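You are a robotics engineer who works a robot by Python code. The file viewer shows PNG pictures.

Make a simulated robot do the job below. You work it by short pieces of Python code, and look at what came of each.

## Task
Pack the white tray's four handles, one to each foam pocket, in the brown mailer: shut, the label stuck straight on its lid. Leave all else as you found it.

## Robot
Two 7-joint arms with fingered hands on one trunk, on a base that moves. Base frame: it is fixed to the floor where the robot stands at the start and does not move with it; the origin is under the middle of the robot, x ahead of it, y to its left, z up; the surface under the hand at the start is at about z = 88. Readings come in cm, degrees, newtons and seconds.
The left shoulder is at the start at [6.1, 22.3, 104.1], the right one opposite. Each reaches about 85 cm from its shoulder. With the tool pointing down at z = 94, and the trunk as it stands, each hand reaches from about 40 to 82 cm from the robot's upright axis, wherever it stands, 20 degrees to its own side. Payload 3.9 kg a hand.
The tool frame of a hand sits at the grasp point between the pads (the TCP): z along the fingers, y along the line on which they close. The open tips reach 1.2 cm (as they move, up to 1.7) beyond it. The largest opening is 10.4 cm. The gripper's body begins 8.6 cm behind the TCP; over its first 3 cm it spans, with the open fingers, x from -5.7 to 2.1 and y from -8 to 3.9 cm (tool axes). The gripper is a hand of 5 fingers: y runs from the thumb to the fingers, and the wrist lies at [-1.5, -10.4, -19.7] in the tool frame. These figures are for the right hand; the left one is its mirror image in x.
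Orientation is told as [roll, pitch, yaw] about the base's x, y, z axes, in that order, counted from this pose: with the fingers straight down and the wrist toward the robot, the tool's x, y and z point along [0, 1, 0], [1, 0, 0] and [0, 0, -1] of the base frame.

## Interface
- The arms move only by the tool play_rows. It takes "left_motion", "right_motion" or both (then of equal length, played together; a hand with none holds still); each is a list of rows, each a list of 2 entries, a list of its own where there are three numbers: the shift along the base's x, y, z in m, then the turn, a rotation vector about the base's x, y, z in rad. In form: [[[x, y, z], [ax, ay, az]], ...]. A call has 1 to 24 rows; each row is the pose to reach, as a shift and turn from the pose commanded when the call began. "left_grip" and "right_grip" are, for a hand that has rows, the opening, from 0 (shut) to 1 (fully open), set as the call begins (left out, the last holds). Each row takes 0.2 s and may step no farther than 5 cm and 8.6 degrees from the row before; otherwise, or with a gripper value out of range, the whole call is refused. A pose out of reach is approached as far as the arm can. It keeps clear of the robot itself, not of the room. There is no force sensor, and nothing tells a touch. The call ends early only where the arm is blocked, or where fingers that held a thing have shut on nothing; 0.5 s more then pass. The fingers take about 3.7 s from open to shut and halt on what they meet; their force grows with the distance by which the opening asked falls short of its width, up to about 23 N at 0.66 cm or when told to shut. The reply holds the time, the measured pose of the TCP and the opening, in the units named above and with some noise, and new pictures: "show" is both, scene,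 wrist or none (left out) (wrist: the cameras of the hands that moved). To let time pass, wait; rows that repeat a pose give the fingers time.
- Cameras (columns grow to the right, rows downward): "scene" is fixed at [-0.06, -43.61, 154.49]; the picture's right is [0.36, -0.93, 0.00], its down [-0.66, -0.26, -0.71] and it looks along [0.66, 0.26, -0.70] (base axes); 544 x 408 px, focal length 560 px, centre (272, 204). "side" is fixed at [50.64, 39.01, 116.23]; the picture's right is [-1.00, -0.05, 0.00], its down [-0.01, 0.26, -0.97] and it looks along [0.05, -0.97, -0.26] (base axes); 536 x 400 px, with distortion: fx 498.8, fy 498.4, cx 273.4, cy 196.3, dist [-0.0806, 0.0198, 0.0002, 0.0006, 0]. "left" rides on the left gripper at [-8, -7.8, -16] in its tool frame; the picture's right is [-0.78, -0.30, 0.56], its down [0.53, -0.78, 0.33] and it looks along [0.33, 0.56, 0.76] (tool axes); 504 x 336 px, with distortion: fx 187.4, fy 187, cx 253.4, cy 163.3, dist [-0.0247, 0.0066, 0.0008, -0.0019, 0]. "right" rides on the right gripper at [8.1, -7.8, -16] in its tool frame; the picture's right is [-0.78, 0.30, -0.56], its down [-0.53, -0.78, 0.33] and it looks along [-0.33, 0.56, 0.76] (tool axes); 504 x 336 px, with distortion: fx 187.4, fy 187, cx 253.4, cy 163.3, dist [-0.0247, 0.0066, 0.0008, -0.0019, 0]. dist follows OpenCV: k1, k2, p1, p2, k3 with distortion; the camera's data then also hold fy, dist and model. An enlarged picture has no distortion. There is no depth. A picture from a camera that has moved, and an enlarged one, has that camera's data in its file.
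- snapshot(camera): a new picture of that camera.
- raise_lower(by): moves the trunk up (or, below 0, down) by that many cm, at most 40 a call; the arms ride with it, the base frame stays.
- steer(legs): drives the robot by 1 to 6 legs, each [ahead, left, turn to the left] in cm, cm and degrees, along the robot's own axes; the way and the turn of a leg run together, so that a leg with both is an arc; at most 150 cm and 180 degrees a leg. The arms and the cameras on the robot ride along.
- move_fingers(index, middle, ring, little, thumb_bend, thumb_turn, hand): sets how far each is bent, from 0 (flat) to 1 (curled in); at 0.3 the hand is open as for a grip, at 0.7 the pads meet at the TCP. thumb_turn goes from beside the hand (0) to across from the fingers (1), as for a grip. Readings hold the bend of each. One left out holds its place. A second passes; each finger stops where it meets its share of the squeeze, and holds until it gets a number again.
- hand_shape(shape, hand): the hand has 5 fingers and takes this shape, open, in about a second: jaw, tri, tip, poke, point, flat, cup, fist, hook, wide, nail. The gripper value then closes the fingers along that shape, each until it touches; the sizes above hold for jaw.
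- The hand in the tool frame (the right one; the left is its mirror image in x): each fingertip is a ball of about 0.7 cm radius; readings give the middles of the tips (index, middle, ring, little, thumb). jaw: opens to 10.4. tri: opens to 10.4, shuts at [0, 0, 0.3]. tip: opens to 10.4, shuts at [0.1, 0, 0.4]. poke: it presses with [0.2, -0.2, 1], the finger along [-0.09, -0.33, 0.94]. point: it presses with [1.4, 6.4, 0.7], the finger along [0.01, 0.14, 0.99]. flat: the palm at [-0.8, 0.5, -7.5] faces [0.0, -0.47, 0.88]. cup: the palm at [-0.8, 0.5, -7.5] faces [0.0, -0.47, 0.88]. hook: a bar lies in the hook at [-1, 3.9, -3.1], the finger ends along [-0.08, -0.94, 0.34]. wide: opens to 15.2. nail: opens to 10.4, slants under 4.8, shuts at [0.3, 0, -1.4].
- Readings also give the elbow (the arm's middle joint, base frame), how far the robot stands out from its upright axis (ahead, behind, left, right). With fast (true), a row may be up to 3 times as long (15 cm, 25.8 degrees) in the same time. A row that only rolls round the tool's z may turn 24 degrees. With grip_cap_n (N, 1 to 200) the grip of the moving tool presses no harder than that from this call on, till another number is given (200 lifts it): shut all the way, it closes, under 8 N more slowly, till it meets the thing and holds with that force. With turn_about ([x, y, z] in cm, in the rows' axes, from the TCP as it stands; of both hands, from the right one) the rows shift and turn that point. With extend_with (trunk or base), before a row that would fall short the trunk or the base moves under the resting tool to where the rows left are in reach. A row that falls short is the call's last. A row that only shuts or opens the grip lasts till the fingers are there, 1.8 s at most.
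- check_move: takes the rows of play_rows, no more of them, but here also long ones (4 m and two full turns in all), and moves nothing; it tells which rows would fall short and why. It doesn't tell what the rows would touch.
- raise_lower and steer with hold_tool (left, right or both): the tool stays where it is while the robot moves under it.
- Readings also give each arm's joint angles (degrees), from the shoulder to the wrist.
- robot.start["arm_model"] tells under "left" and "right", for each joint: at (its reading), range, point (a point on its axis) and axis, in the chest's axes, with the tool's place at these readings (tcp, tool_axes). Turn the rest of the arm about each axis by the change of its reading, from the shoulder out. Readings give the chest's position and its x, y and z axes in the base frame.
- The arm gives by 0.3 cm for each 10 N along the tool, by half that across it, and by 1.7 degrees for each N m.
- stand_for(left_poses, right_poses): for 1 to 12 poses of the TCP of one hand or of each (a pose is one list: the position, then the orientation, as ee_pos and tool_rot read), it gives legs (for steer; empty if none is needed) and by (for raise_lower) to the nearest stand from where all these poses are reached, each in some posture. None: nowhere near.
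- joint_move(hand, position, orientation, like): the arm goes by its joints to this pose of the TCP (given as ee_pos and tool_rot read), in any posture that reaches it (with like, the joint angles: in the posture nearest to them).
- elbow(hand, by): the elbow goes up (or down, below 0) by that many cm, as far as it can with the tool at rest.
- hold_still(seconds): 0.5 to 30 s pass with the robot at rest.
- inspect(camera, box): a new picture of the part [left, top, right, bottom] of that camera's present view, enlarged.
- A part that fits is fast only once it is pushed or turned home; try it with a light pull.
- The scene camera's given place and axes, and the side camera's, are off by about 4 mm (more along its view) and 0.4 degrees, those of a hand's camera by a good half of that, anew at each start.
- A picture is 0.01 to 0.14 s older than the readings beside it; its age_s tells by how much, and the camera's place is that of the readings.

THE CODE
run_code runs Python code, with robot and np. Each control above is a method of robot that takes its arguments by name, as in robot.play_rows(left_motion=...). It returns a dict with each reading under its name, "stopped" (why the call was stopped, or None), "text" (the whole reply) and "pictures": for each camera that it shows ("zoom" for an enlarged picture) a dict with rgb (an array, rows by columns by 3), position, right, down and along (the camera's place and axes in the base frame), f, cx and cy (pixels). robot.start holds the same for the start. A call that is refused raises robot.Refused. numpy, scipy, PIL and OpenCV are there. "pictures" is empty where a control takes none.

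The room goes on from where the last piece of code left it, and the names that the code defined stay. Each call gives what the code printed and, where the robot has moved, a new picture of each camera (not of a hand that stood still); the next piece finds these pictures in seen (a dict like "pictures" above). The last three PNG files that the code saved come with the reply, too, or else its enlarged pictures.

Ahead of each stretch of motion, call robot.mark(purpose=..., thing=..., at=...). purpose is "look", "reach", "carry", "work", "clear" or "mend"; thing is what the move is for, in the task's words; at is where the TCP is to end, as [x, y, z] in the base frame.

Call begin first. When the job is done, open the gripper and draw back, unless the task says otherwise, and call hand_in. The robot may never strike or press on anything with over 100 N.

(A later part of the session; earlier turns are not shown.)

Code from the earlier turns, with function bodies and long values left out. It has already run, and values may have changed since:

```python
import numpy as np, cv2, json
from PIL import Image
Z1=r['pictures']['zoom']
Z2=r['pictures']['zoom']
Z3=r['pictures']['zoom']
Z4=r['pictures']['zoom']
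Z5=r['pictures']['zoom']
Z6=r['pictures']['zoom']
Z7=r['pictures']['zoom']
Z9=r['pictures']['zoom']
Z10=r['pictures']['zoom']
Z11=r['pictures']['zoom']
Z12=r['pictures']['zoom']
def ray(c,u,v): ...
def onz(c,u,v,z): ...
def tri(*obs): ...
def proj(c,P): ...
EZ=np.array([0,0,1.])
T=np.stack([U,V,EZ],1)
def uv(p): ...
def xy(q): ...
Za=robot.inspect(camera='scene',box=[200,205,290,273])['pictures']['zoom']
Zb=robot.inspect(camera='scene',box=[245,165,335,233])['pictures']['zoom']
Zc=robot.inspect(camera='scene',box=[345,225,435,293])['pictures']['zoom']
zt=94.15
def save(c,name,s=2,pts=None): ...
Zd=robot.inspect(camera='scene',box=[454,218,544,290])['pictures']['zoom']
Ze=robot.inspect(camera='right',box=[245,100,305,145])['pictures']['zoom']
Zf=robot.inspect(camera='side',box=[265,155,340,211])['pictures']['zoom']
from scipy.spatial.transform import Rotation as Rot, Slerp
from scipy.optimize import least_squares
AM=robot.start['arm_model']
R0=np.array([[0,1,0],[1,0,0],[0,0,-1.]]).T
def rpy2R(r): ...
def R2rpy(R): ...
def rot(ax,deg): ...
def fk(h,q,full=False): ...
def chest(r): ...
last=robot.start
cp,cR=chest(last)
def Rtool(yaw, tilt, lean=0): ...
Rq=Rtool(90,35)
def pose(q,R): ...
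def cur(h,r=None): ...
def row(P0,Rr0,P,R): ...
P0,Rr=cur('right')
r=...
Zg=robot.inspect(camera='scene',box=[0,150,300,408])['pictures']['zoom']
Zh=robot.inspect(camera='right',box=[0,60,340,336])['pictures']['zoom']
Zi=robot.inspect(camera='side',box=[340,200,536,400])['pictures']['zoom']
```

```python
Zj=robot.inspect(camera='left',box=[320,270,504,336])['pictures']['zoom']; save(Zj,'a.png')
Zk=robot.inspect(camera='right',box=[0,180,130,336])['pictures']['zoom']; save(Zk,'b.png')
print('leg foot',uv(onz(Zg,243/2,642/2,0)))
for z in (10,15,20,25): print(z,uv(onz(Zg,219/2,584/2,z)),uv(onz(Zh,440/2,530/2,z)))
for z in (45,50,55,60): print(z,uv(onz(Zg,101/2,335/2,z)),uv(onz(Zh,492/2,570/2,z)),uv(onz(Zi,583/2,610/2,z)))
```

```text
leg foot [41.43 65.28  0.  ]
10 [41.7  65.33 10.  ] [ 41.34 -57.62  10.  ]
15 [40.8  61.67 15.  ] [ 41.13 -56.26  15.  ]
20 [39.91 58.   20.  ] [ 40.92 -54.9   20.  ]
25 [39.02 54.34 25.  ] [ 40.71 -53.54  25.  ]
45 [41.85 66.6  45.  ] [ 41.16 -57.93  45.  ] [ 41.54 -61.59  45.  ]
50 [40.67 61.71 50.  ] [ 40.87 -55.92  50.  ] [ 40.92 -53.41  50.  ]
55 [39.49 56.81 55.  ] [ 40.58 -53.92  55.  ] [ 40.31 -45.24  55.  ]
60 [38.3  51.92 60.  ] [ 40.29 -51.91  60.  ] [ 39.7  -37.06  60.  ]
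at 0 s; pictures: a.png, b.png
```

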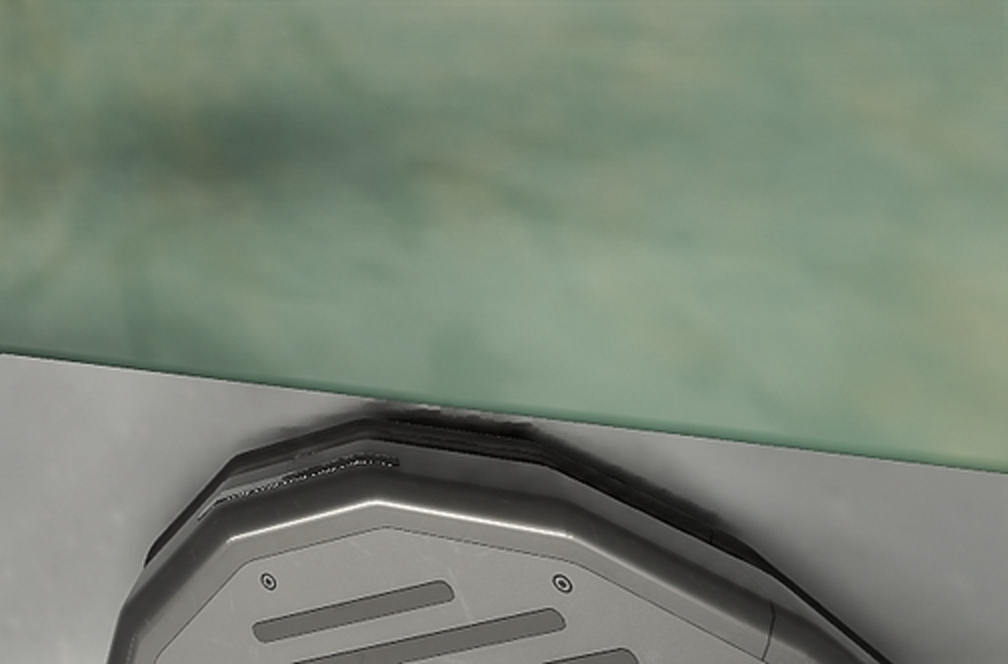

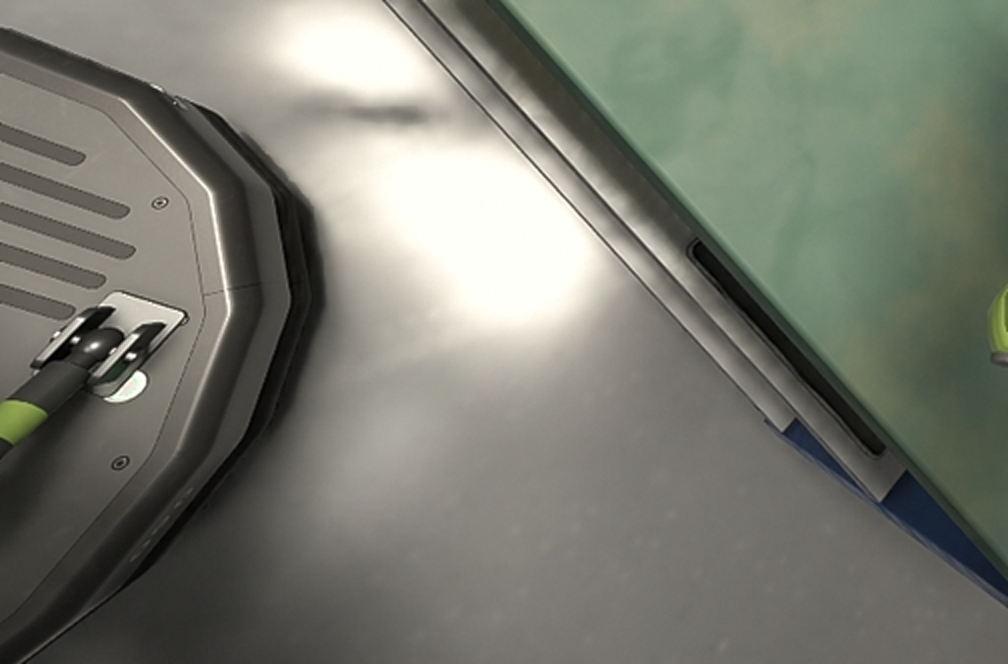

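```python
print('screw',tri((Zj,562/2,583/2),(Zk,160/2,203/2)))
print('corner1',tri((Zj,570/2,535/2),(Zk,212/2,193/2)))
print('corner1 low',tri((Zj,547/2,465/2),(Zk,268/2,184/2)))
print('corner2 low',tri((Zj,770/2,580/2),(Zk,292/2,300/2)))
print('corner1 lowest',tri((Zj,530/2,432/2),(Zk,292/2,192/2)))
for z in (3,8,15): print(z,[np.linalg.norm(onz(Zk,a/2,b/2,z)[:2]).round(1) for a,b in [(292,192),(312,300),(265,430),(205,108)]],[uv(onz(Zk,a/2,b/2,z))[0].round(1) for a,b in [(292,192),(312,300),(265,430),(205,108)]],[uv(onz(Zj,a/2,b/2,z))[0].round(1) for a,b in [(370,418),(530,435),(750,555)]])
Zl=robot.inspect(camera='side',box=[220,30,460,250])['pictures']['zoom']
P,R=cur('left')
g=[P+R@np.array([0,y,z]) for y in range(-14,9,2) for z in range(-20,3,2)]
save(Zl,'a.png',2,g)
def tool_on_x(c,u,v,x,P,R):
    o,d=ray(c,u,v); o=R.T@(o-P); d=R.T@d; return o+d*(x-o[0])/d[0]
print(proj(Zl,[P])*2)
```

```text
screw (array([ 18.86, -11.92,  25.84]), [0.03, 0.03])
corner1 (array([ 20.54, -13.74,  24.89]), [0.04, 0.04])
corner1 low (array([ 22.35, -14.68,  18.08]), [0.06, 0.06])
corner2 low (array([ 14.77, -21.73,  16.21]), [0.24, 0.24])
corner1 lowest (array([ 22.4 , -14.7 ,   9.21]), [0.23, 0.23])
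3 [np.float64(25.8), np.float64(25.5), np.float64(25.6), np.float64(26.2)] [np.float64(25.4), np.float64(21.0), np.float64(12.9), np.float64(25.2)] [np.float64(25.0), np.float64(25.2), np.float64(19.7)]
8 [np.float64(26.4), np.float64(26.4), np.float64(26.3), np.float64(26.3)] [np.float64(25.9), np.float64(21.7), np.float64(13.9), np.float64(25.6)] [np.float64(25.9), np.float64(26.1), np.float64(20.8)]
15 [np.float64(27.4), np.float64(27.6), np.float64(27.3), np.float64(26.6)] [np.float64(26.6), np.float64(22.6), np.float64(15.3), np.float64(26.3)] [np.float64(27.1), np.float64(27.3), np.float64(22.3)]
[[409.35 698.65]]
at 0 s; pictures: a.png
```

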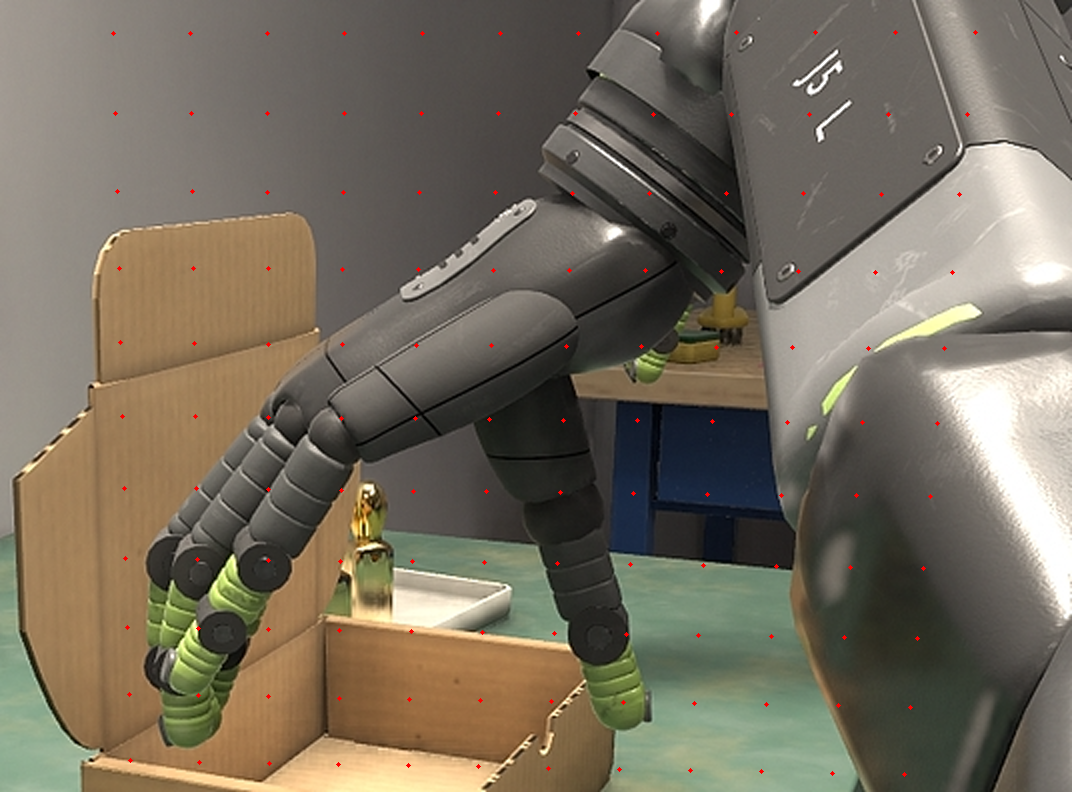

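```python
# nearest handle seen from side (Zf) and right (Ze)
print('h3 knob',tri((Zd,345/2,600/2),(Zf,420/2,185/2)),tri((Zd,345/2,600/2),(Ze,510/2,435/2)))
print('h4 knob',tri((Z3,500,362),(Zf,420/2,185/2)))
for z in (88.6,):
    print('h1 base',uv(onz(Zd,442/2,527/2,z)),uv(onz(Ze,441/2,385/2,z)),uv(onz(Ze,463/2,320/2,z)))
    print('h3 base',uv(onz(Ze,158/2,583/2,z)),uv(onz(Ze,178/2,660/2,z)))
for z in (92.8,93.2):
    print(z,'h1',[uv(onz(Zd,a/2,b/2,z)) for a,b in [(558,190),(541,297),(727,350),(748,243)]])
    print(z,'h2',[uv(onz(Zd,a/2,b/2,z)) for a,b in [(456,554),(578,692),(717,648)]])
    print(z,'h3',[uv(onz(Ze,a/2,b/2,z)) for a,b in [(320,457),(362,572),(470,560)]])
for z in (95.4,95.7):
    print(z,[uv(onz(Zd,a/2,b/2,z)) for a,b in [(700,137),(645,460),(348,597)]],uv(onz(Z3,500,362,z)))
for z in (89.8,90.2): print('tray',[uv(onz(Z6,a,b,z)) for a,b in [(97,181),(289,104),(168,331)]],uv(onz(Zf,985/2,528/2,z)),uv(onz(Z3,138,257,z)),uv(onz(Z3,544,167,z)))
print(uv(onz(Zf,982/2,642/2,88.2)))
```

```text
h3 knob (array([ 51.26, -51.81,  97.78]), [0.24, 0.24]) (array([ 53.82, -52.22,  95.35]), [0.01, 0.01])
h4 knob (array([ 51.1 , -59.12,  96.09]), [0.03, 0.03])
h1 base [ 77.28 -27.88  88.6 ] [ 76.97 -27.71  88.6 ] [ 78.64 -27.01  88.6 ]
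h3 base [ 68.11 -27.36  88.6 ] [ 67.4  -28.55  88.6 ]
92.8 h1 [array([ 79.59, -27.09,  92.8 ]), array([ 77.72, -27.8 ,  92.8 ]), array([ 78.5 , -29.97,  92.8 ]), array([ 80.41, -29.33,  92.8 ])]
92.8 h2 [array([ 73.09, -29.02,  92.8 ]), array([ 72.13, -31.14,  92.8 ]), array([ 73.91, -32.07,  92.8 ])]
92.8 h3 [array([ 68.43, -27.38,  92.8 ]), array([ 67.62, -29.14,  92.8 ]), array([ 69.77, -30.1 ,  92.8 ])]
93.2 h1 [array([ 79.18, -27.18,  93.2 ]), array([ 77.32, -27.88,  93.2 ]), array([ 78.1 , -30.04,  93.2 ]), array([ 79.99, -29.41,  93.2 ])]
93.2 h2 [array([ 72.72, -29.1 ,  93.2 ]), array([ 71.76, -31.2 ,  93.2 ]), array([ 73.54, -32.12,  93.2 ])]
93.2 h3 [array([ 67.99, -27.37,  93.2 ]), array([ 67.18, -29.11,  93.2 ]), array([ 69.31, -30.06,  93.2 ])]
95.4 [array([ 78.96, -28.55,  95.4 ]), array([ 73.56, -30.49,  95.4 ]), array([ 69.22, -28.89,  95.4 ])] [ 69.81 -36.23  95.4 ]
95.7 [array([ 78.64, -28.61,  95.7 ]), array([ 73.27, -30.54,  95.7 ]), array([ 68.95, -28.95,  95.7 ])] [ 69.54 -36.25  95.7 ]
tray [array([ 65.67, -23.48,  89.8 ]), array([ 84.9 , -26.42,  89.8 ]), array([ 63.05, -32.21,  89.8 ])] [ 63.22 -44.41  89.8 ] [ 70.48 -24.33  89.8 ] [ 84.44 -33.17  89.8 ]
tray [array([ 65.3 , -23.53,  90.2 ]), array([ 84.28, -26.43,  90.2 ]), array([ 62.72, -32.15,  90.2 ])] [ 62.76 -42.91  90.2 ] [ 70.15 -24.43  90.2 ] [ 84.02 -33.22  90.2 ]
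[ 63.01 -43.75  88.2 ]
at 0 s; pictures: none, as the robot has not moved
```

```python
from scipy.interpolate import PchipInterpolator, CubicSpline
from scipy.spatial.transform import RotationSpline
CMD={h:cur(h) for h in ('left','right')}
def dense(start,wps,n=400,vl=4.0,va=7.5):
    Ps=[start[0]]+[w[0] for w in wps]; Rs=[start[1]]+[w[1] for w in wps]
    d=[max(np.linalg.norm(Ps[i+1]-Ps[i])/vl,np.degrees(Rot.from_matrix(Rs[i+1]@Rs[i].T).magnitude())/va,1e-3) for i in range(len(Ps)-1)]
    t=np.r_[0,np.cumsum(d)]; tt=np.linspace(0,t[-1],n)
    P=PchipInterpolator(t,np.array(Ps)@T)(tt)@T.T
    R=Slerp(t,Rot.from_matrix(Rs))(tt)
    c=np.r_[0,np.cumsum(np.maximum(np.maximum(np.linalg.norm(np.diff(P,axis=0),axis=1)/vl,np.degrees((R[1:]*R[:-1].inv()).magnitude())/va),1e-9))]
    return P,R,c
def profile(N,ease=(1,1)):
    w=np.ones(N)
    if N>=3:
        if ease[0]: w[0]=0.5
        if ease[1]: w[-1]=0.4
    if N>=6 and ease[1]: w[-2]=0.8
    return np.cumsum(w)/w.sum(),w.sum()
def plan(moves,vl=4.0,va=7.5,N=None,ease=(1,1),starts=None):
    starts=starts or CMD
    D={h:dense(starts[h],w,vl=vl,va=va) for h,w in moves.items()}
    L=max(d[2][-1] for d in D.values())
    n=N or 1
    while profile(n,ease)[1]<L: n+=1
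    s=profile(n,ease)[0]; out={}
    for h,(P,R,c) in D.items():
        ss=np.minimum(s*c[-1],c[-1])
        Pn=np.stack([np.interp(ss,c,P[:,k]) for k in range(3)],1); Rn=Slerp(c,R)(ss).as_matrix()
        out[h]=list(zip(Pn,Rn))
    return out
def state(r,hs=('left','right')):
    print('t',r.get('time_s'),'stopped',r['stopped'])
    for h in hs:
        if h+'_ee_pos' not in r: continue
        P,R=cur(h,r)
        print(h,'uv',uv(P),'err',uv(P-CMD[h][0]),'roterr %.1f'%np.degrees(Rot.from_matrix(R@CMD[h][1].T).magnitude()),'open',r[h+'_opening'],r[h+'_shape'],'bend',r[h+'_bend'],'\n  tips',r[h+'_fingertips'],'\n  q',r[h+'_joint angles'],'elbow',uv(r[h+'_elbow']))
    print('chest',uv(r['chest position']),'base',r['robot x, y, heading'])
def check(pl):
    n=len(next(iter(pl.values()))); idx=np.unique(np.round(np.linspace(0,n-1,min(n,24))).astype(int))
    r=robot.check_move(**{h+'_motion':[row(*CMD[h],*p[i]) for i in idx] for h,p in pl.items()})
    print(n,'rows:',r['text'].split('\n')[0]); return 'every row' in r['text']
def play(pl,quiet=False,**kw):
    global last
    n=len(next(iter(pl.values()))); k=int(np.ceil(n/24)); 
    for j,idx in enumerate(np.array_split(np.arange(n),k)):
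        r=robot.play_rows(**{h+'_motion':[row(*CMD[h],*p[i]) for i in idx] for h,p in pl.items()},**(kw if j==0 else {}))
        last=r
        if r['stopped'] or 'short' in r['text']:
            print(r['text'])
            for h in pl: CMD[h]=cur(h,r)
            return r
        for h,p in pl.items(): CMD[h]=p[idx[-1]]
    if not quiet: state(r,tuple(pl))
    return r
def sync(r):
    global last
    last=r
    for h in CMD: CMD[h]=cur(h,r)
def ik(h,P,R,ch,q0,swz=None,w=0.02):
    cp,cR=ch; Pc=cR.T@(P-cp); Rc=cR.T@R; lo,hi=np.array(AM[h]['range']).T
    def f(q):
        p,r,pts,_=fk(h,q,True)
        e=[p-Pc,30*Rot.from_matrix(r@Rc.T).as_rotvec(),w*np.radians(q-q0)*10]
        if swz is not None: e.append([0.1*((cp+cR@pts[3])[2]-swz)])
        return np.concatenate(e)
    q0=np.array(q0,float); s=least_squares(f,np.clip(q0,lo+.01,hi-.01),bounds=(lo,hi))
    p,r,pts,_=fk(h,s.x,True)
    return s.x,np.linalg.norm(s.fun[:6]),cp+pts@cR.T
shift=xy([12.0,-16,0])
pl=plan({'right':[(xy([80,-32,104])-shift,Rtool(60,15)),(xy([92.7,-16.66,95])-shift,Rtool(90,22)),(xy([92.7,-16.66,90.3])-shift,Rtool(90,22))]})
check(pl)
plL=plan({'left':[(np.array([38,22,106.]),R0)]}); check(plL)
ch=(cp+shift,cR)
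for nm,q,R in [('foam',[92.7,-16.66,90.3],Rtool(90,22)),('foam in',[56.2,-8.1,90.6],Rtool(90,22)),('p1',[58,-2.1,92],Rtool(90,30)),('p4',[58,-14.1,92],Rtool(90,30)),('h4',[69.6,-36.2,92],Rtool(30,-52)),('h3',[69.1,-28.9,92],Rtool(-25,-52)),('h2',[73.4,-30.5,92],Rtool(-25,-52)),('h1',[78.8,-28.6,92],Rtool(20,-52))]:
    s,e,pts=ik('right',xy(q),R,ch,[90,40,-70,80,0,-60,0],swz=110)
    print(nm,s.round(0),round(e,2),'elbow',uv(pts[3]),'wrist',uv(pts[5]))
```

```text
15 rows: every row is in reach
10 rows: every row is in reach
foam [ 109.   30. -103.   33.  131.  -60.  -81.] 0.03 elbow [ 58.29 -37.62 108.  ] wrist [ 86.68 -27.09 109.15]
foam in [115.  50. -95. 132.  71. -57.  15.] 0.0 elbow [ 55.   -48.46 109.77] wrist [ 50.21 -18.54 109.44]
p1 [112.  37. -92. 125.  61. -63.  19.] 0.0 elbow [ 57.33 -41.8  109.82] wrist [ 49.44 -12.54 109.83]
p4 [120.  62. -98. 138.  69. -56.   7.] 0.0 elbow [ 51.02 -54.8  109.68] wrist [ 49.44 -24.53 109.83]
h4 [  3. 100.  -5.  89. 163. -55. -20.] 0.03 elbow [ 40.16 -63.59 109.1 ] wrist [ 68.76 -55.68 102.97]
h3 [-63.  85.  71. 136.  38. -49. 126.] 0.03 elbow [ 37.03 -65.32 103.21] wrist [ 52.7  -39.39 102.97]
h2 [-39.  87.  49. 127.  43. -44. 119.] 0.07 elbow [ 38.34 -64.8  102.86] wrist [ 57.03 -40.95 102.98]
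h1 [ 128.   72. -129.   81.  158.  -41.   -7.] 0.01 elbow [ 47.11 -59.12 108.38] wrist [ 74.63 -47.63 102.97]
at 0 s; pictures: scene, side
```

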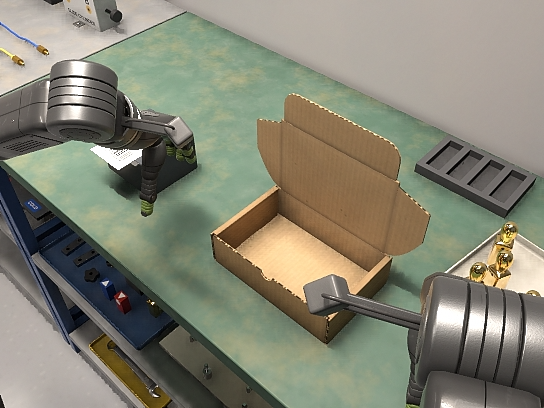

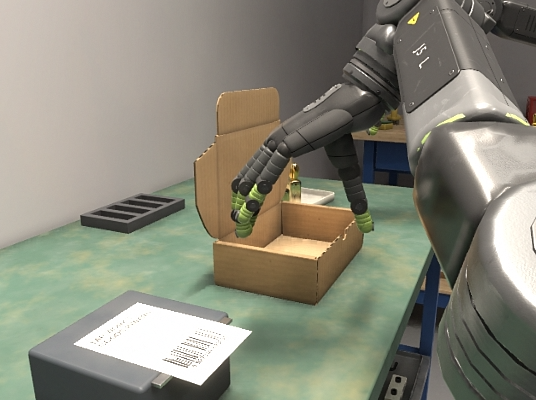

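```python
robot.mark(purpose='clear',thing='brown mailer',at=[38,22,106])
play(plL)
shift=xy([11.6,-16,0])
robot.mark(purpose='reach',thing='foam',at=list(map(float,CMD['right'][0]+shift)))
if last['stopped'] is None:
    r=robot.steer(legs=[[float(shift[0]),float(shift[1]),0]]); print(r['text']); sync(r); state(r)
    print({a:b for a,b in r['pictures']['scene'].items() if a!='rgb'})
```

```text
t 2.5 stopped None
left uv [ 27.18  34.45 106.1 ] err [-0.12  0.05  0.1 ] roterr 0.1 open 10.39 jaw bend [0.3, 0.3, 0.3, 0.3, 0.3, 0.97] 
  tips [[-0.55, 5.77, 0.27], [1.11, 5.91, 0.38], [2.76, 6.01, 0.02], [4.25, 5.71, -1.91], [-0.02, -5.9, 0.16]] 
  q [127.8, 61.5, -68.9, 129.5, 94.6, -102.7, 67.7] elbow [  1.48  54.56 112.45]
chest [  2.14   0.77 104.59] base [0.23, -0.17, 0.1]
time_s: 4.6
left_ee_pos: [42.97, 2.83, 106.08]
left_tool_rot: [0.2, 0.0, 0.1]
left_opening: 10.39
left_shape: jaw
left_bend: [0.3, 0.3, 0.3, 0.3, 0.3, 0.97]
left_fingertips: [[-0.55, 5.77, 0.27], [1.11, 5.91, 0.38], [2.76, 6.01, 0.02], [4.25, 5.71, -1.91], [-0.02, -5.9, 0.16]]
left_joint angles: [127.8, 61.3, -69.0, 129.4, 94.5, -102.7, 67.7]
left_elbow: [26.13, 30.95, 112.66]
right_ee_pos: [36.75, -66.44, 105.13]
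right_tool_rot: [0.2, 0.1, -0.1]
right_opening: 10.36
right_shape: jaw
right_bend: [0.3, 0.3, 0.3, 0.3, 0.3, 0.97]
right_fingertips: [[0.63, 5.81, 0.34], [-1.14, 5.93, 0.35], [-2.77, 5.89, 0.01], [-4.29, 5.61, -1.95], [-0.06, -5.91, 0.16]]
right_joint angles: [62.2, 128.0, -30.6, 115.8, 120.6, -65.9, 3.8]
right_elbow: [-3.0, -68.04, 117.28]
trunk travel left (down, up): [-16.6, 22.6]
robot x, y, heading: [4.71, -19.72, 0.1]
stands out: [45.6, 42.8, 56.9, 56.0]
chest position: [7.3, -19.41, 104.66]
chest axes: [[0.9836, 0.0002, -0.1806], [0.0, 1.0, 0.0015], [0.1806, -0.0015, 0.9836]]
t 4.6 stopped None
left uv [ 38.94  18.38 106.08] err [0. 0. 0.] roterr 0.0 open 10.39 jaw bend [0.3, 0.3, 0.3, 0.3, 0.3, 0.97] 
  tips [[-0.55, 5.77, 0.27], [1.11, 5.91, 0.38], [2.76, 6.01, 0.02], [4.25, 5.71, -1.91], [-0.02, -5.9, 0.16]] 
  q [127.8, 61.3, -69.0, 129.4, 94.5, -102.7, 67.7] elbow [ 12.97  38.37 112.66]
right uv [ 58.54 -48.35 105.13] err [0. 0. 0.] roterr 0.0 open 10.36 jaw bend [0.3, 0.3, 0.3, 0.3, 0.3, 0.97] 
  tips [[0.63, 5.81, 0.34], [-1.14, 5.93, 0.35], [-2.77, 5.89, 0.01], [-4.29, 5.61, -1.95], [-0.06, -5.91, 0.16]] 
  q [62.2, 128.0, -30.6, 115.8, 120.6, -65.9, 3.8] elbow [ 22.15 -64.41 117.28]
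chest [ 13.91 -15.38 104.66] base [4.71, -19.72, 0.1]
{'position': array([ -0.06, -43.61, 154.49]), 'right': array([ 0.36, -0.93,  0.  ]), 'down': array([-0.66, -0.26, -0.71]), 'along': array([ 0.66,  0.26, -0.7 ]), 'f': 560.5, 'cx': 272.0, 'cy': 204.0, 'age_s': 0.069}
at 5 s; pictures: scene, right, left, side
```

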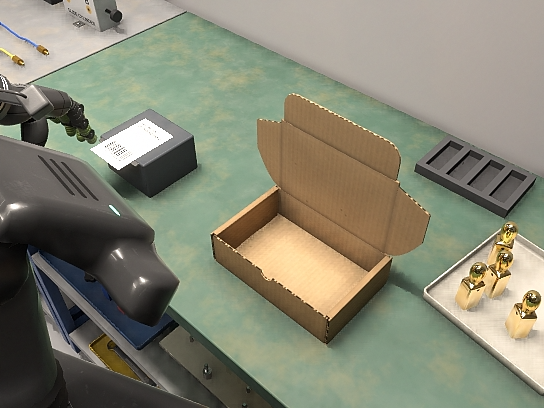

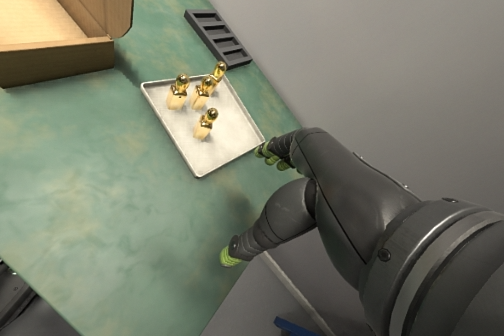

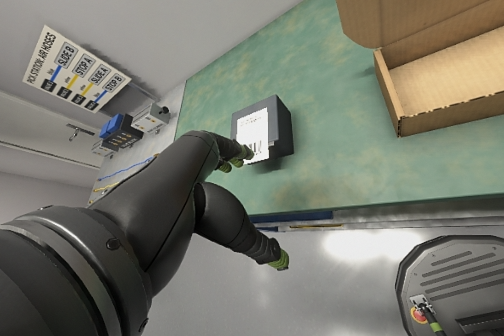

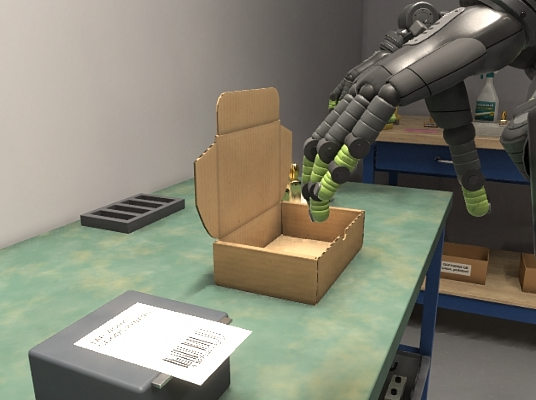

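```python
S1=dict(seen)
def zoom(cam,box,name=None,s=2,pts=None):
    z=robot.inspect(camera=cam,box=[int(b) for b in box])['pictures']['zoom']
    if name: save(z,name,s,pts)
    return z
Ha=zoom('scene',[445,217,544,345],'a.png')
Hb=zoom('right',[150,55,250,150],'b.png')
Hc=zoom('right',[175,3,265,73],'c.png')
```

```text
at 5 s; pictures: a.png, b.png, c.png
```

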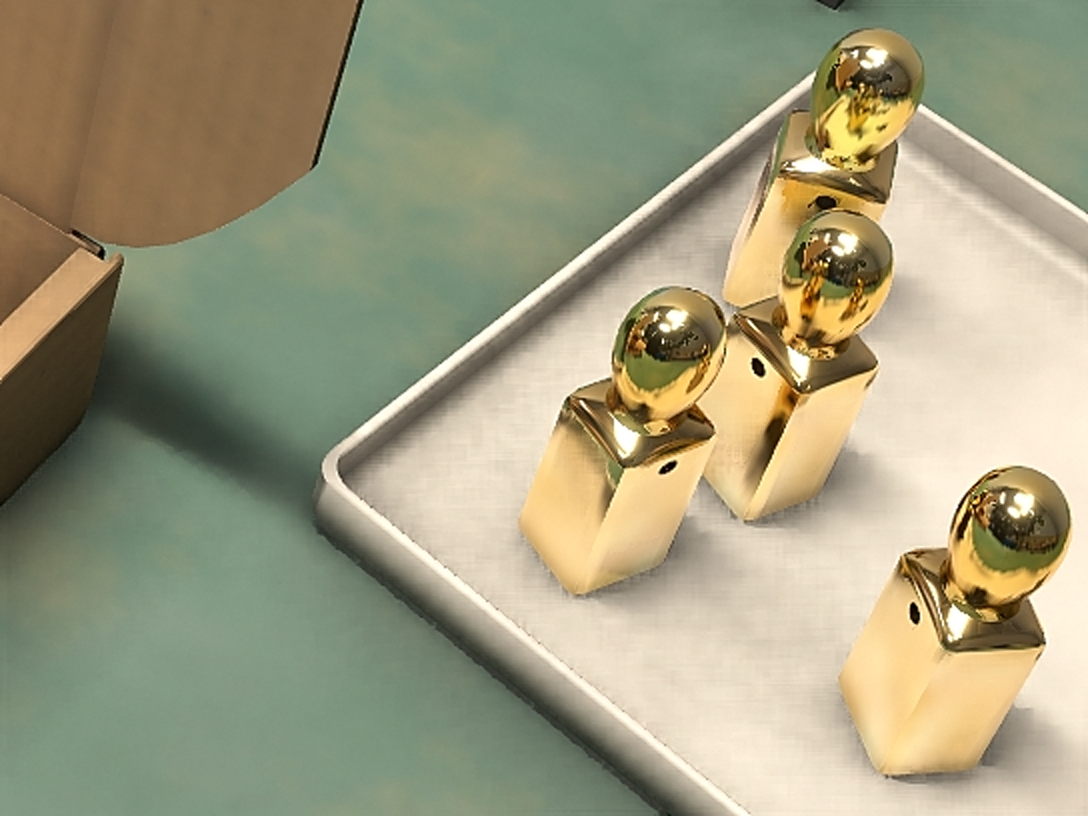

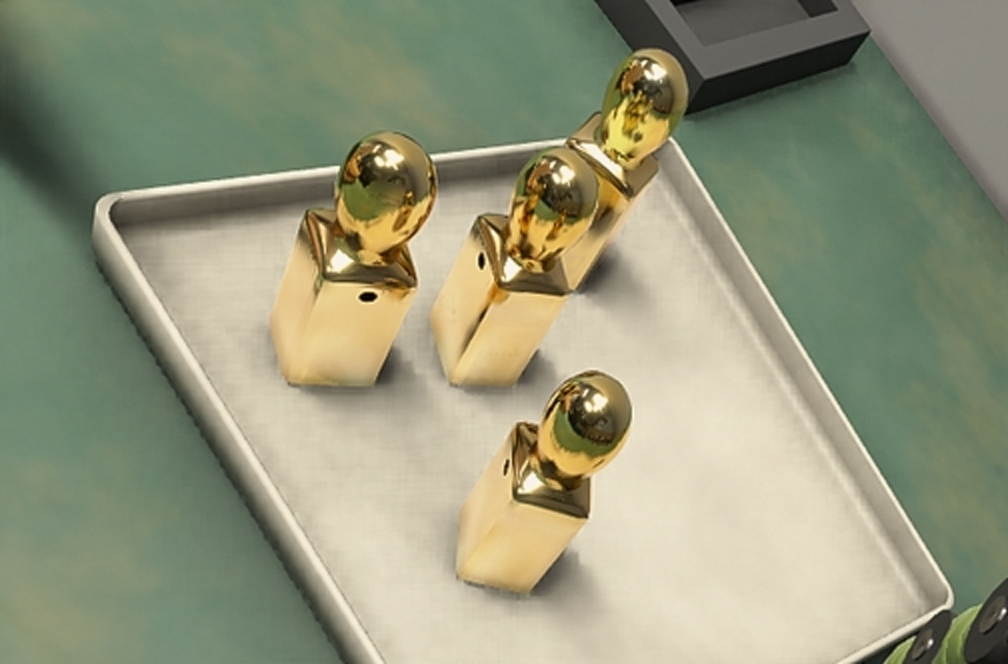

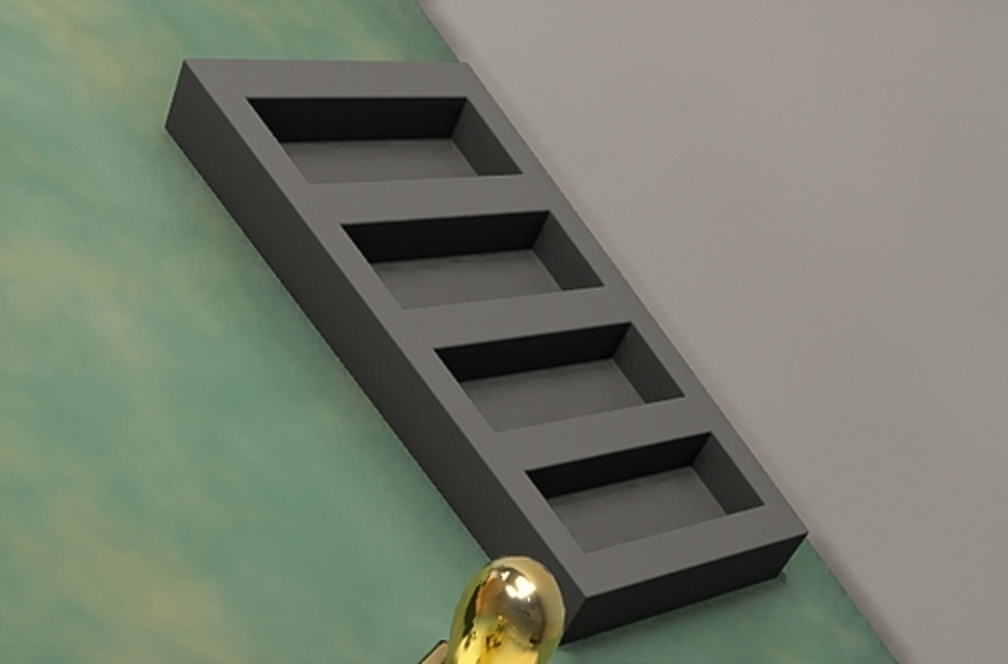

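```python
OBS=[]
def ob(name,cam,c,u,v,s=1): OBS.append((name,cam,c,u/s,v/s))
for n,l in {
 'bFLt':[('scene',Za,67,172),('side',Z4,341,307),('right',Z10,28,19),('left',Z12,157,256)],
 'bFLb':[('scene',Za,95,335),('side',Z4,339,386),('right',Z10,44,91)],
 'bBLt':[('scene',Zb,189,119),('side',Z4,163,278),('left',Z11,200,157)],
 'bFRb':[('scene',Z1,282,399),('right',Z10,227,311)],
 'bBRt':[('scene',Zc,288,194),('right',Z10,364,219)],
 'bBLf':[('scene',Zb,199,289),('right',Z10,207,82),('left',Z11,223,187)],
 'lidL':[('scene',Z1,216,62),('side',Z4,167,97)],
 'lidR':[('scene',Z1,391,154),('side',Z4,277,70),('right',Z10,440,92)],
 'wR1':[('scene',Z1,438,204),('right',Z10,461,172)],
 'wL1':[('scene',Z1,177,60),('side',Z4,130,141),('left',Z11,104,84)],
 'wL2':[('scene',Z1,178,101),('side',Z4,133,216),('left',Z11,134,134)],
 'fFL':[('scene',Z2,69,161),('side',Z7,241,250),('right',Hc,184/2,59/2)],
 'fFLb':[('scene',Z2,63,191),('side',Z7,243,293),('right',Hc,165/2,126/2)],
 'fBL':[('scene',Z2,189,54),('side',Z7,43,218),('right',Hc,467/2,63/2)],
 'fFR':[('scene',Z2,409,336),('side',Z7,474,152),('right',Hc,583/2,596/2)],
 'fFRb':[('scene',Z2,399,365),('side',Z7,475,190)],
 'fBR':[('scene',Z2,518,210),('side',Z7,297,128),('right',Hc,808/2,533/2)],
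 'p1a':[('scene',Z2,104,160),('right',Hc,245/2,97/2),('side',Z7,239,239)],
 'p1b':[('scene',Z2,198,75),('right',Hc,467/2,97/2),('side',Z7,83,213)],
 'p4a':[('scene',Z2,338,279),('right',Hc,524/2,471/2)],
 'p4c':[('scene',Z2,482,209),('right',Hc,765/2,505/2),('side',Z7,299,137)],
 'labR':[('scene',Z9,163,204),('side',Z5,498,237)],
 'labL':[('scene',Z9,50,120),('side',Z5,390,352)],
 'h4hole':[('scene',Ha,914/2,613/2),('right',Hb,507/2,467/2)],
 'h3hole':[('scene',Ha,667/2,467/2),('right',Hb,368/2,297/2),('right',Ze,402/2,589/2)],
 'h2hole':[('scene',Ha,758/2,367/2),('right',Hb,481/2,261/2)],
 'h1hole':[('scene',Zd,621/2,349/2),('right',Ze,635/2,316/2)],
 'h4b0':[('scene',Ha,885/2,777/2),('right',Hb,457/2,580/2)],
 'h4b1':[('scene',Ha,976/2,771/2),('right',Hb,530/2,594/2)],
 'h3b0':[('scene',Ha,577/2,597/2),('right',Hb,287/2,385/2)],
 'h3b1':[('scene',Ha,664/2,565/2),('right',Hb,375/2,386/2)],
 'h3b2':[('scene',Ha,518/2,524/2),('right',Ze,158/2,583/2)],
 'h2b0':[('scene',Ha,746/2,523/2),('right',Hb,450/2,386/2)],
 'h2b1':[('scene',Ha,818/2,495/2),('right',Hb,517/2,386/2)],
 'h4k':[('scene',Ha,1013/2,527/2),('right',Hb,587/2,416/2),('side',Zf,423/2,180/2)],
 }.items():
    for cam,c,u,v in l: ob(n,cam,c,u,v)
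CAMS=['scene','side','left','right']; CAL={k:np.zeros(6) for k in CAMS}
def fix(c,cam,x=None):
    x=CAL[cam] if x is None else x
    M=np.stack([c['right'],c['down'],c['along']],1); M2=M@Rot.from_rotvec(np.radians(x[3:])).as_matrix()
    d=dict(c); d['position']=np.array(c['position'])+M@x[:3]; d['right'],d['down'],d['along']=M2.T
    return d
KNOWN=[]
def bundle():
    names=sorted({o[0] for o in OBS}); P0=np.array([tri(*[(o[2],o[3],o[4]) for o in OBS if o[0]==n])[0] for n in names])
    def f(x):
        e=[]; X=x[:24].reshape(4,6); P=x[24:].reshape(-1,3)
        for i in range(4): e.append(X[i]/(np.array([.3,.3,.5,.3,.3,.3])*(1 if i<2 else .6)))
        for n,cam,c,u,v in OBS:
            cc=fix(c,cam,X[CAMS.index(cam)]); p=P[names.index(n)]; dist=np.linalg.norm(p-cc['position'])
            sig=np.hypot(1.0,(0.05 if cam in('scene','side') else 0.12)*c['f']/dist)
            e.append((proj(cc,p)[0]-[u,v])/sig)
        for p,cam,c,u,v in KNOWN:
            cc=fix(c,cam,X[CAMS.index(cam)]); dist=np.linalg.norm(p-cc['position'])
            e.append((proj(cc,p)[0]-[u,v])/(0.13*c['f']/dist))
        zs=np.array([P[names.index(n)][2] for n in ('fFL','fBL','fFR','fBR','p1a','p1b','p4a','p4c')]); e.append((zs-zs.mean())/0.03)
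        zs=np.array([P[names.index(n)][2] for n in ('h4b0','h4b1','h3b0','h3b1','h3b2','h2b0','h2b1')]); e.append((zs-zs.mean())/0.05)
        zs=np.array([P[names.index(n)][2] for n in ('fFLb','fFRb','bFLb','bFRb')]); e.append((zs-zs.mean())/0.1)
        return np.concatenate(e)
    s=least_squares(f,np.r_[np.zeros(24),P0.ravel()],loss='soft_l1')
    for i,k in enumerate(CAMS): CAL[k]=s.x[6*i:6*i+6]
    print('rms',np.sqrt(np.mean(s.fun**2)),CAL)
    return {n:uv(p) for n,p in zip(names,s.x[24:].reshape(-1,3))}
PT=bundle()
for k,v in PT.items(): print(k,v)
```

```text
rms 0.4077014894581124 {'scene': array([ 0.03, -0.24,  0.28, -0.23,  0.01,  0.37]), 'side': array([ 0.09,  0.33,  0.11, -0.09, -0.01,  0.06]), 'left': array([-0.12, -0.08,  0.03,  0.  , -0.07, -0.07]), 'right': array([-0.  ,  0.23, -0.12,  0.04,  0.01, -0.07])}
bBLf [63.7   2.3  88.64]
bBLt [64.34  3.3  93.89]
bBRt [ 65.32 -18.22  92.66]
bFLb [50.31  3.14 87.87]
bFLt [50.28  3.36 93.86]
bFRb [ 50.43 -18.48  87.88]
fBL [99.27 -8.21 89.83]
fBR [ 99.14 -25.39  89.83]
fFL [88.26 -8.18 89.82]
fFLb [88.33 -8.18 87.89]
fFR [ 88.22 -25.35  89.82]
fFRb [ 88.37 -25.42  87.85]
h1hole [ 77.67 -28.99  92.33]
h2b0 [ 71.75 -31.27  88.23]
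h2b1 [ 73.59 -32.11  88.23]
h2hole [ 72.17 -30.1   92.48]
h3b0 [ 67.42 -29.46  88.23]
h3b1 [ 69.53 -30.46  88.23]
h3b2 [ 68.3  -27.52  88.23]
h3hole [ 68.49 -29.91  92.36]
h4b0 [ 67.73 -36.49  88.23]
h4b1 [ 69.21 -37.85  88.23]
h4hole [ 68.61 -35.43  92.31]
h4k [ 69.06 -36.23  95.68]
labL [48.87 30.88 95.3 ]
labR [48.86 23.24 95.31]
lidL [ 64.27   1.95 107.21]
lidR [ 64.1  -17.33 107.33]
p1a [89.39 -9.38 89.82]
p1b [98.11 -9.41 89.83]
p4a [ 89.39 -21.42  89.83]
p4c [ 98.05 -24.15  89.83]
wL1 [ 64.26   6.97 104.89]
wL2 [64.25  7.07 99.67]
wR1 [ 64.25 -22.19 104.95]
at 5 s; pictures: none, as the robot has not moved
```

```python
def mark(p,t,q): robot.mark(purpose=p,thing=t,at=[float(a) for a in xy(q)])
Rf=Rtool(90,25)
pl=plan({'right':[(xy([77,-33,103]),Rtool(62,14)),(xy([91.5,-16.8,93.0]),Rf)]})
if check(pl):
    mark('reach','foam',[93.5,-16.8,89.8])
    r=robot.hand_shape(shape='tip',hand='right'); state(r,('right',))
    play(pl,right_grip=0.2)
```

```text
14 rows: every row is in reach
t 5.5 stopped None
right uv [ 58.48 -48.19 105.31] err [-0.06  0.16  0.18] roterr 0.1 open 9.78 tip bend [0.31, 0.92, 0.92, 0.93, 0.3, 0.97] 
  tips [[0.04, 5.86, 0.2], [-0.95, -0.32, -4.52], [-2.61, -0.77, -4.97], [-3.7, -0.87, -5.65], [-0.06, -5.91, 0.16]] 
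  q [62.2, 128.0, -30.5, 115.8, 120.6, -65.9, 3.8] elbow [ 22.15 -64.41 117.28]
chest [ 13.7  -15.38 104.66] base [4.71, -19.72, 0.1]
t 9.5 stopped None
right uv [ 91.27 -16.52  93.17] err [-0.23  0.28  0.17] roterr 0.1 open 2.11 tip bend [0.63, 0.93, 0.95, 0.96, 0.62, 1.0] 
  tips [[-0.04, 1.56, 0.37], [-0.77, -0.26, -4.71], [-2.48, -0.78, -5.55], [-3.6, -0.78, -6.15], [0.01, -1.82, 0.22]] 
  q [-59.6, 146.5, 57.3, 46.5, 144.5, -50.9, -80.3] elbow [ 56.8  -40.34 112.86]
chest [ 14.01 -15.15 104.67] base [4.71, -19.72, 0.1]
at 9 s; pictures: scene, right, side
```

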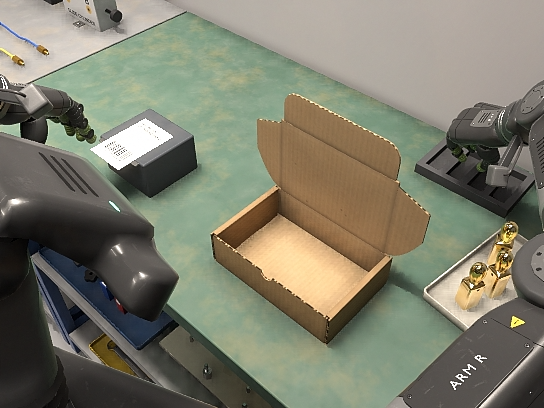

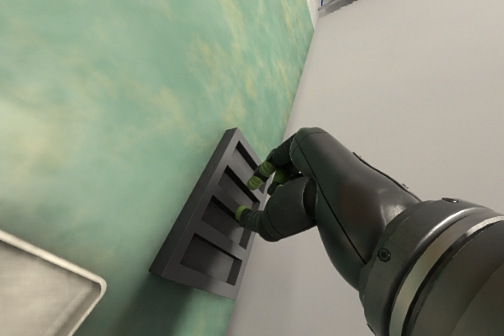

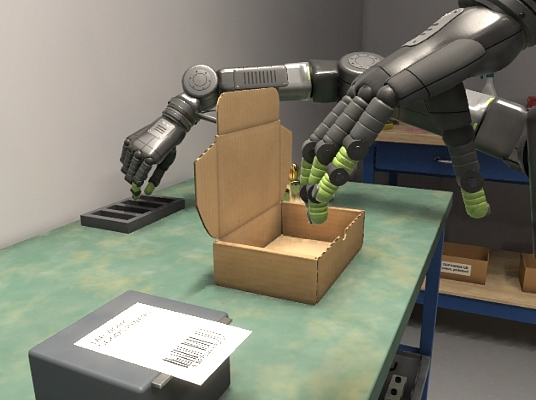

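```python
for i in range(3):
    r=robot.snapshot(camera='right'); print(r.keys(), r['pictures']['right']['position'])
Fa=zoom('right',[140,115,300,305],'a.png')
Fb=zoom('scene',[420,100,544,220],'b.png')
Fc=zoom('side',[70,100,210,240],'c.png')
for t in (25,28):
    for u in (93.0,93.6):
        check(plan({'right':[(xy([u,-16.8,89.8]),Rtool(90,t))]},vl=1.5))
```

```text
dict_keys(['stopped', 'text', 'taken', 'pictures']) [ 62.9  -50.89 104.26]
dict_keys(['stopped', 'text', 'taken', 'pictures']) [ 62.9  -50.89 104.26]
dict_keys(['stopped', 'text', 'taken', 'pictures']) [ 62.9  -50.89 104.26]
4 rows: right hand would fall short: row 3, 4 (row 3: joint 1, 2 at its end (1 is at the shoulder); short by 0.8 cm and 0.0 degrees; another posture of the arm reaches the last pose; with extend_with the robot looks for a place from which the rows are in reach)
4 rows: right hand would fall short: row 3, 4 (row 3: joint 1, 2 at its end (1 is at the shoulder); short by 1.4 cm and 0.0 degrees; another posture of the arm reaches the last pose; with extend_with the robot looks for a place from which the rows are in reach)
4 rows: every row is in reach
4 rows: right hand would fall short: row 4 (row 4: joint 1, 2 at its end (1 is at the shoulder); short by 0.6 cm and 0.0 degrees; another posture of the arm reaches the last pose; with extend_with the robot looks for a place from which the rows are in reach)
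at 9 s; pictures: scene, side, a.png, b.png, c.png
```

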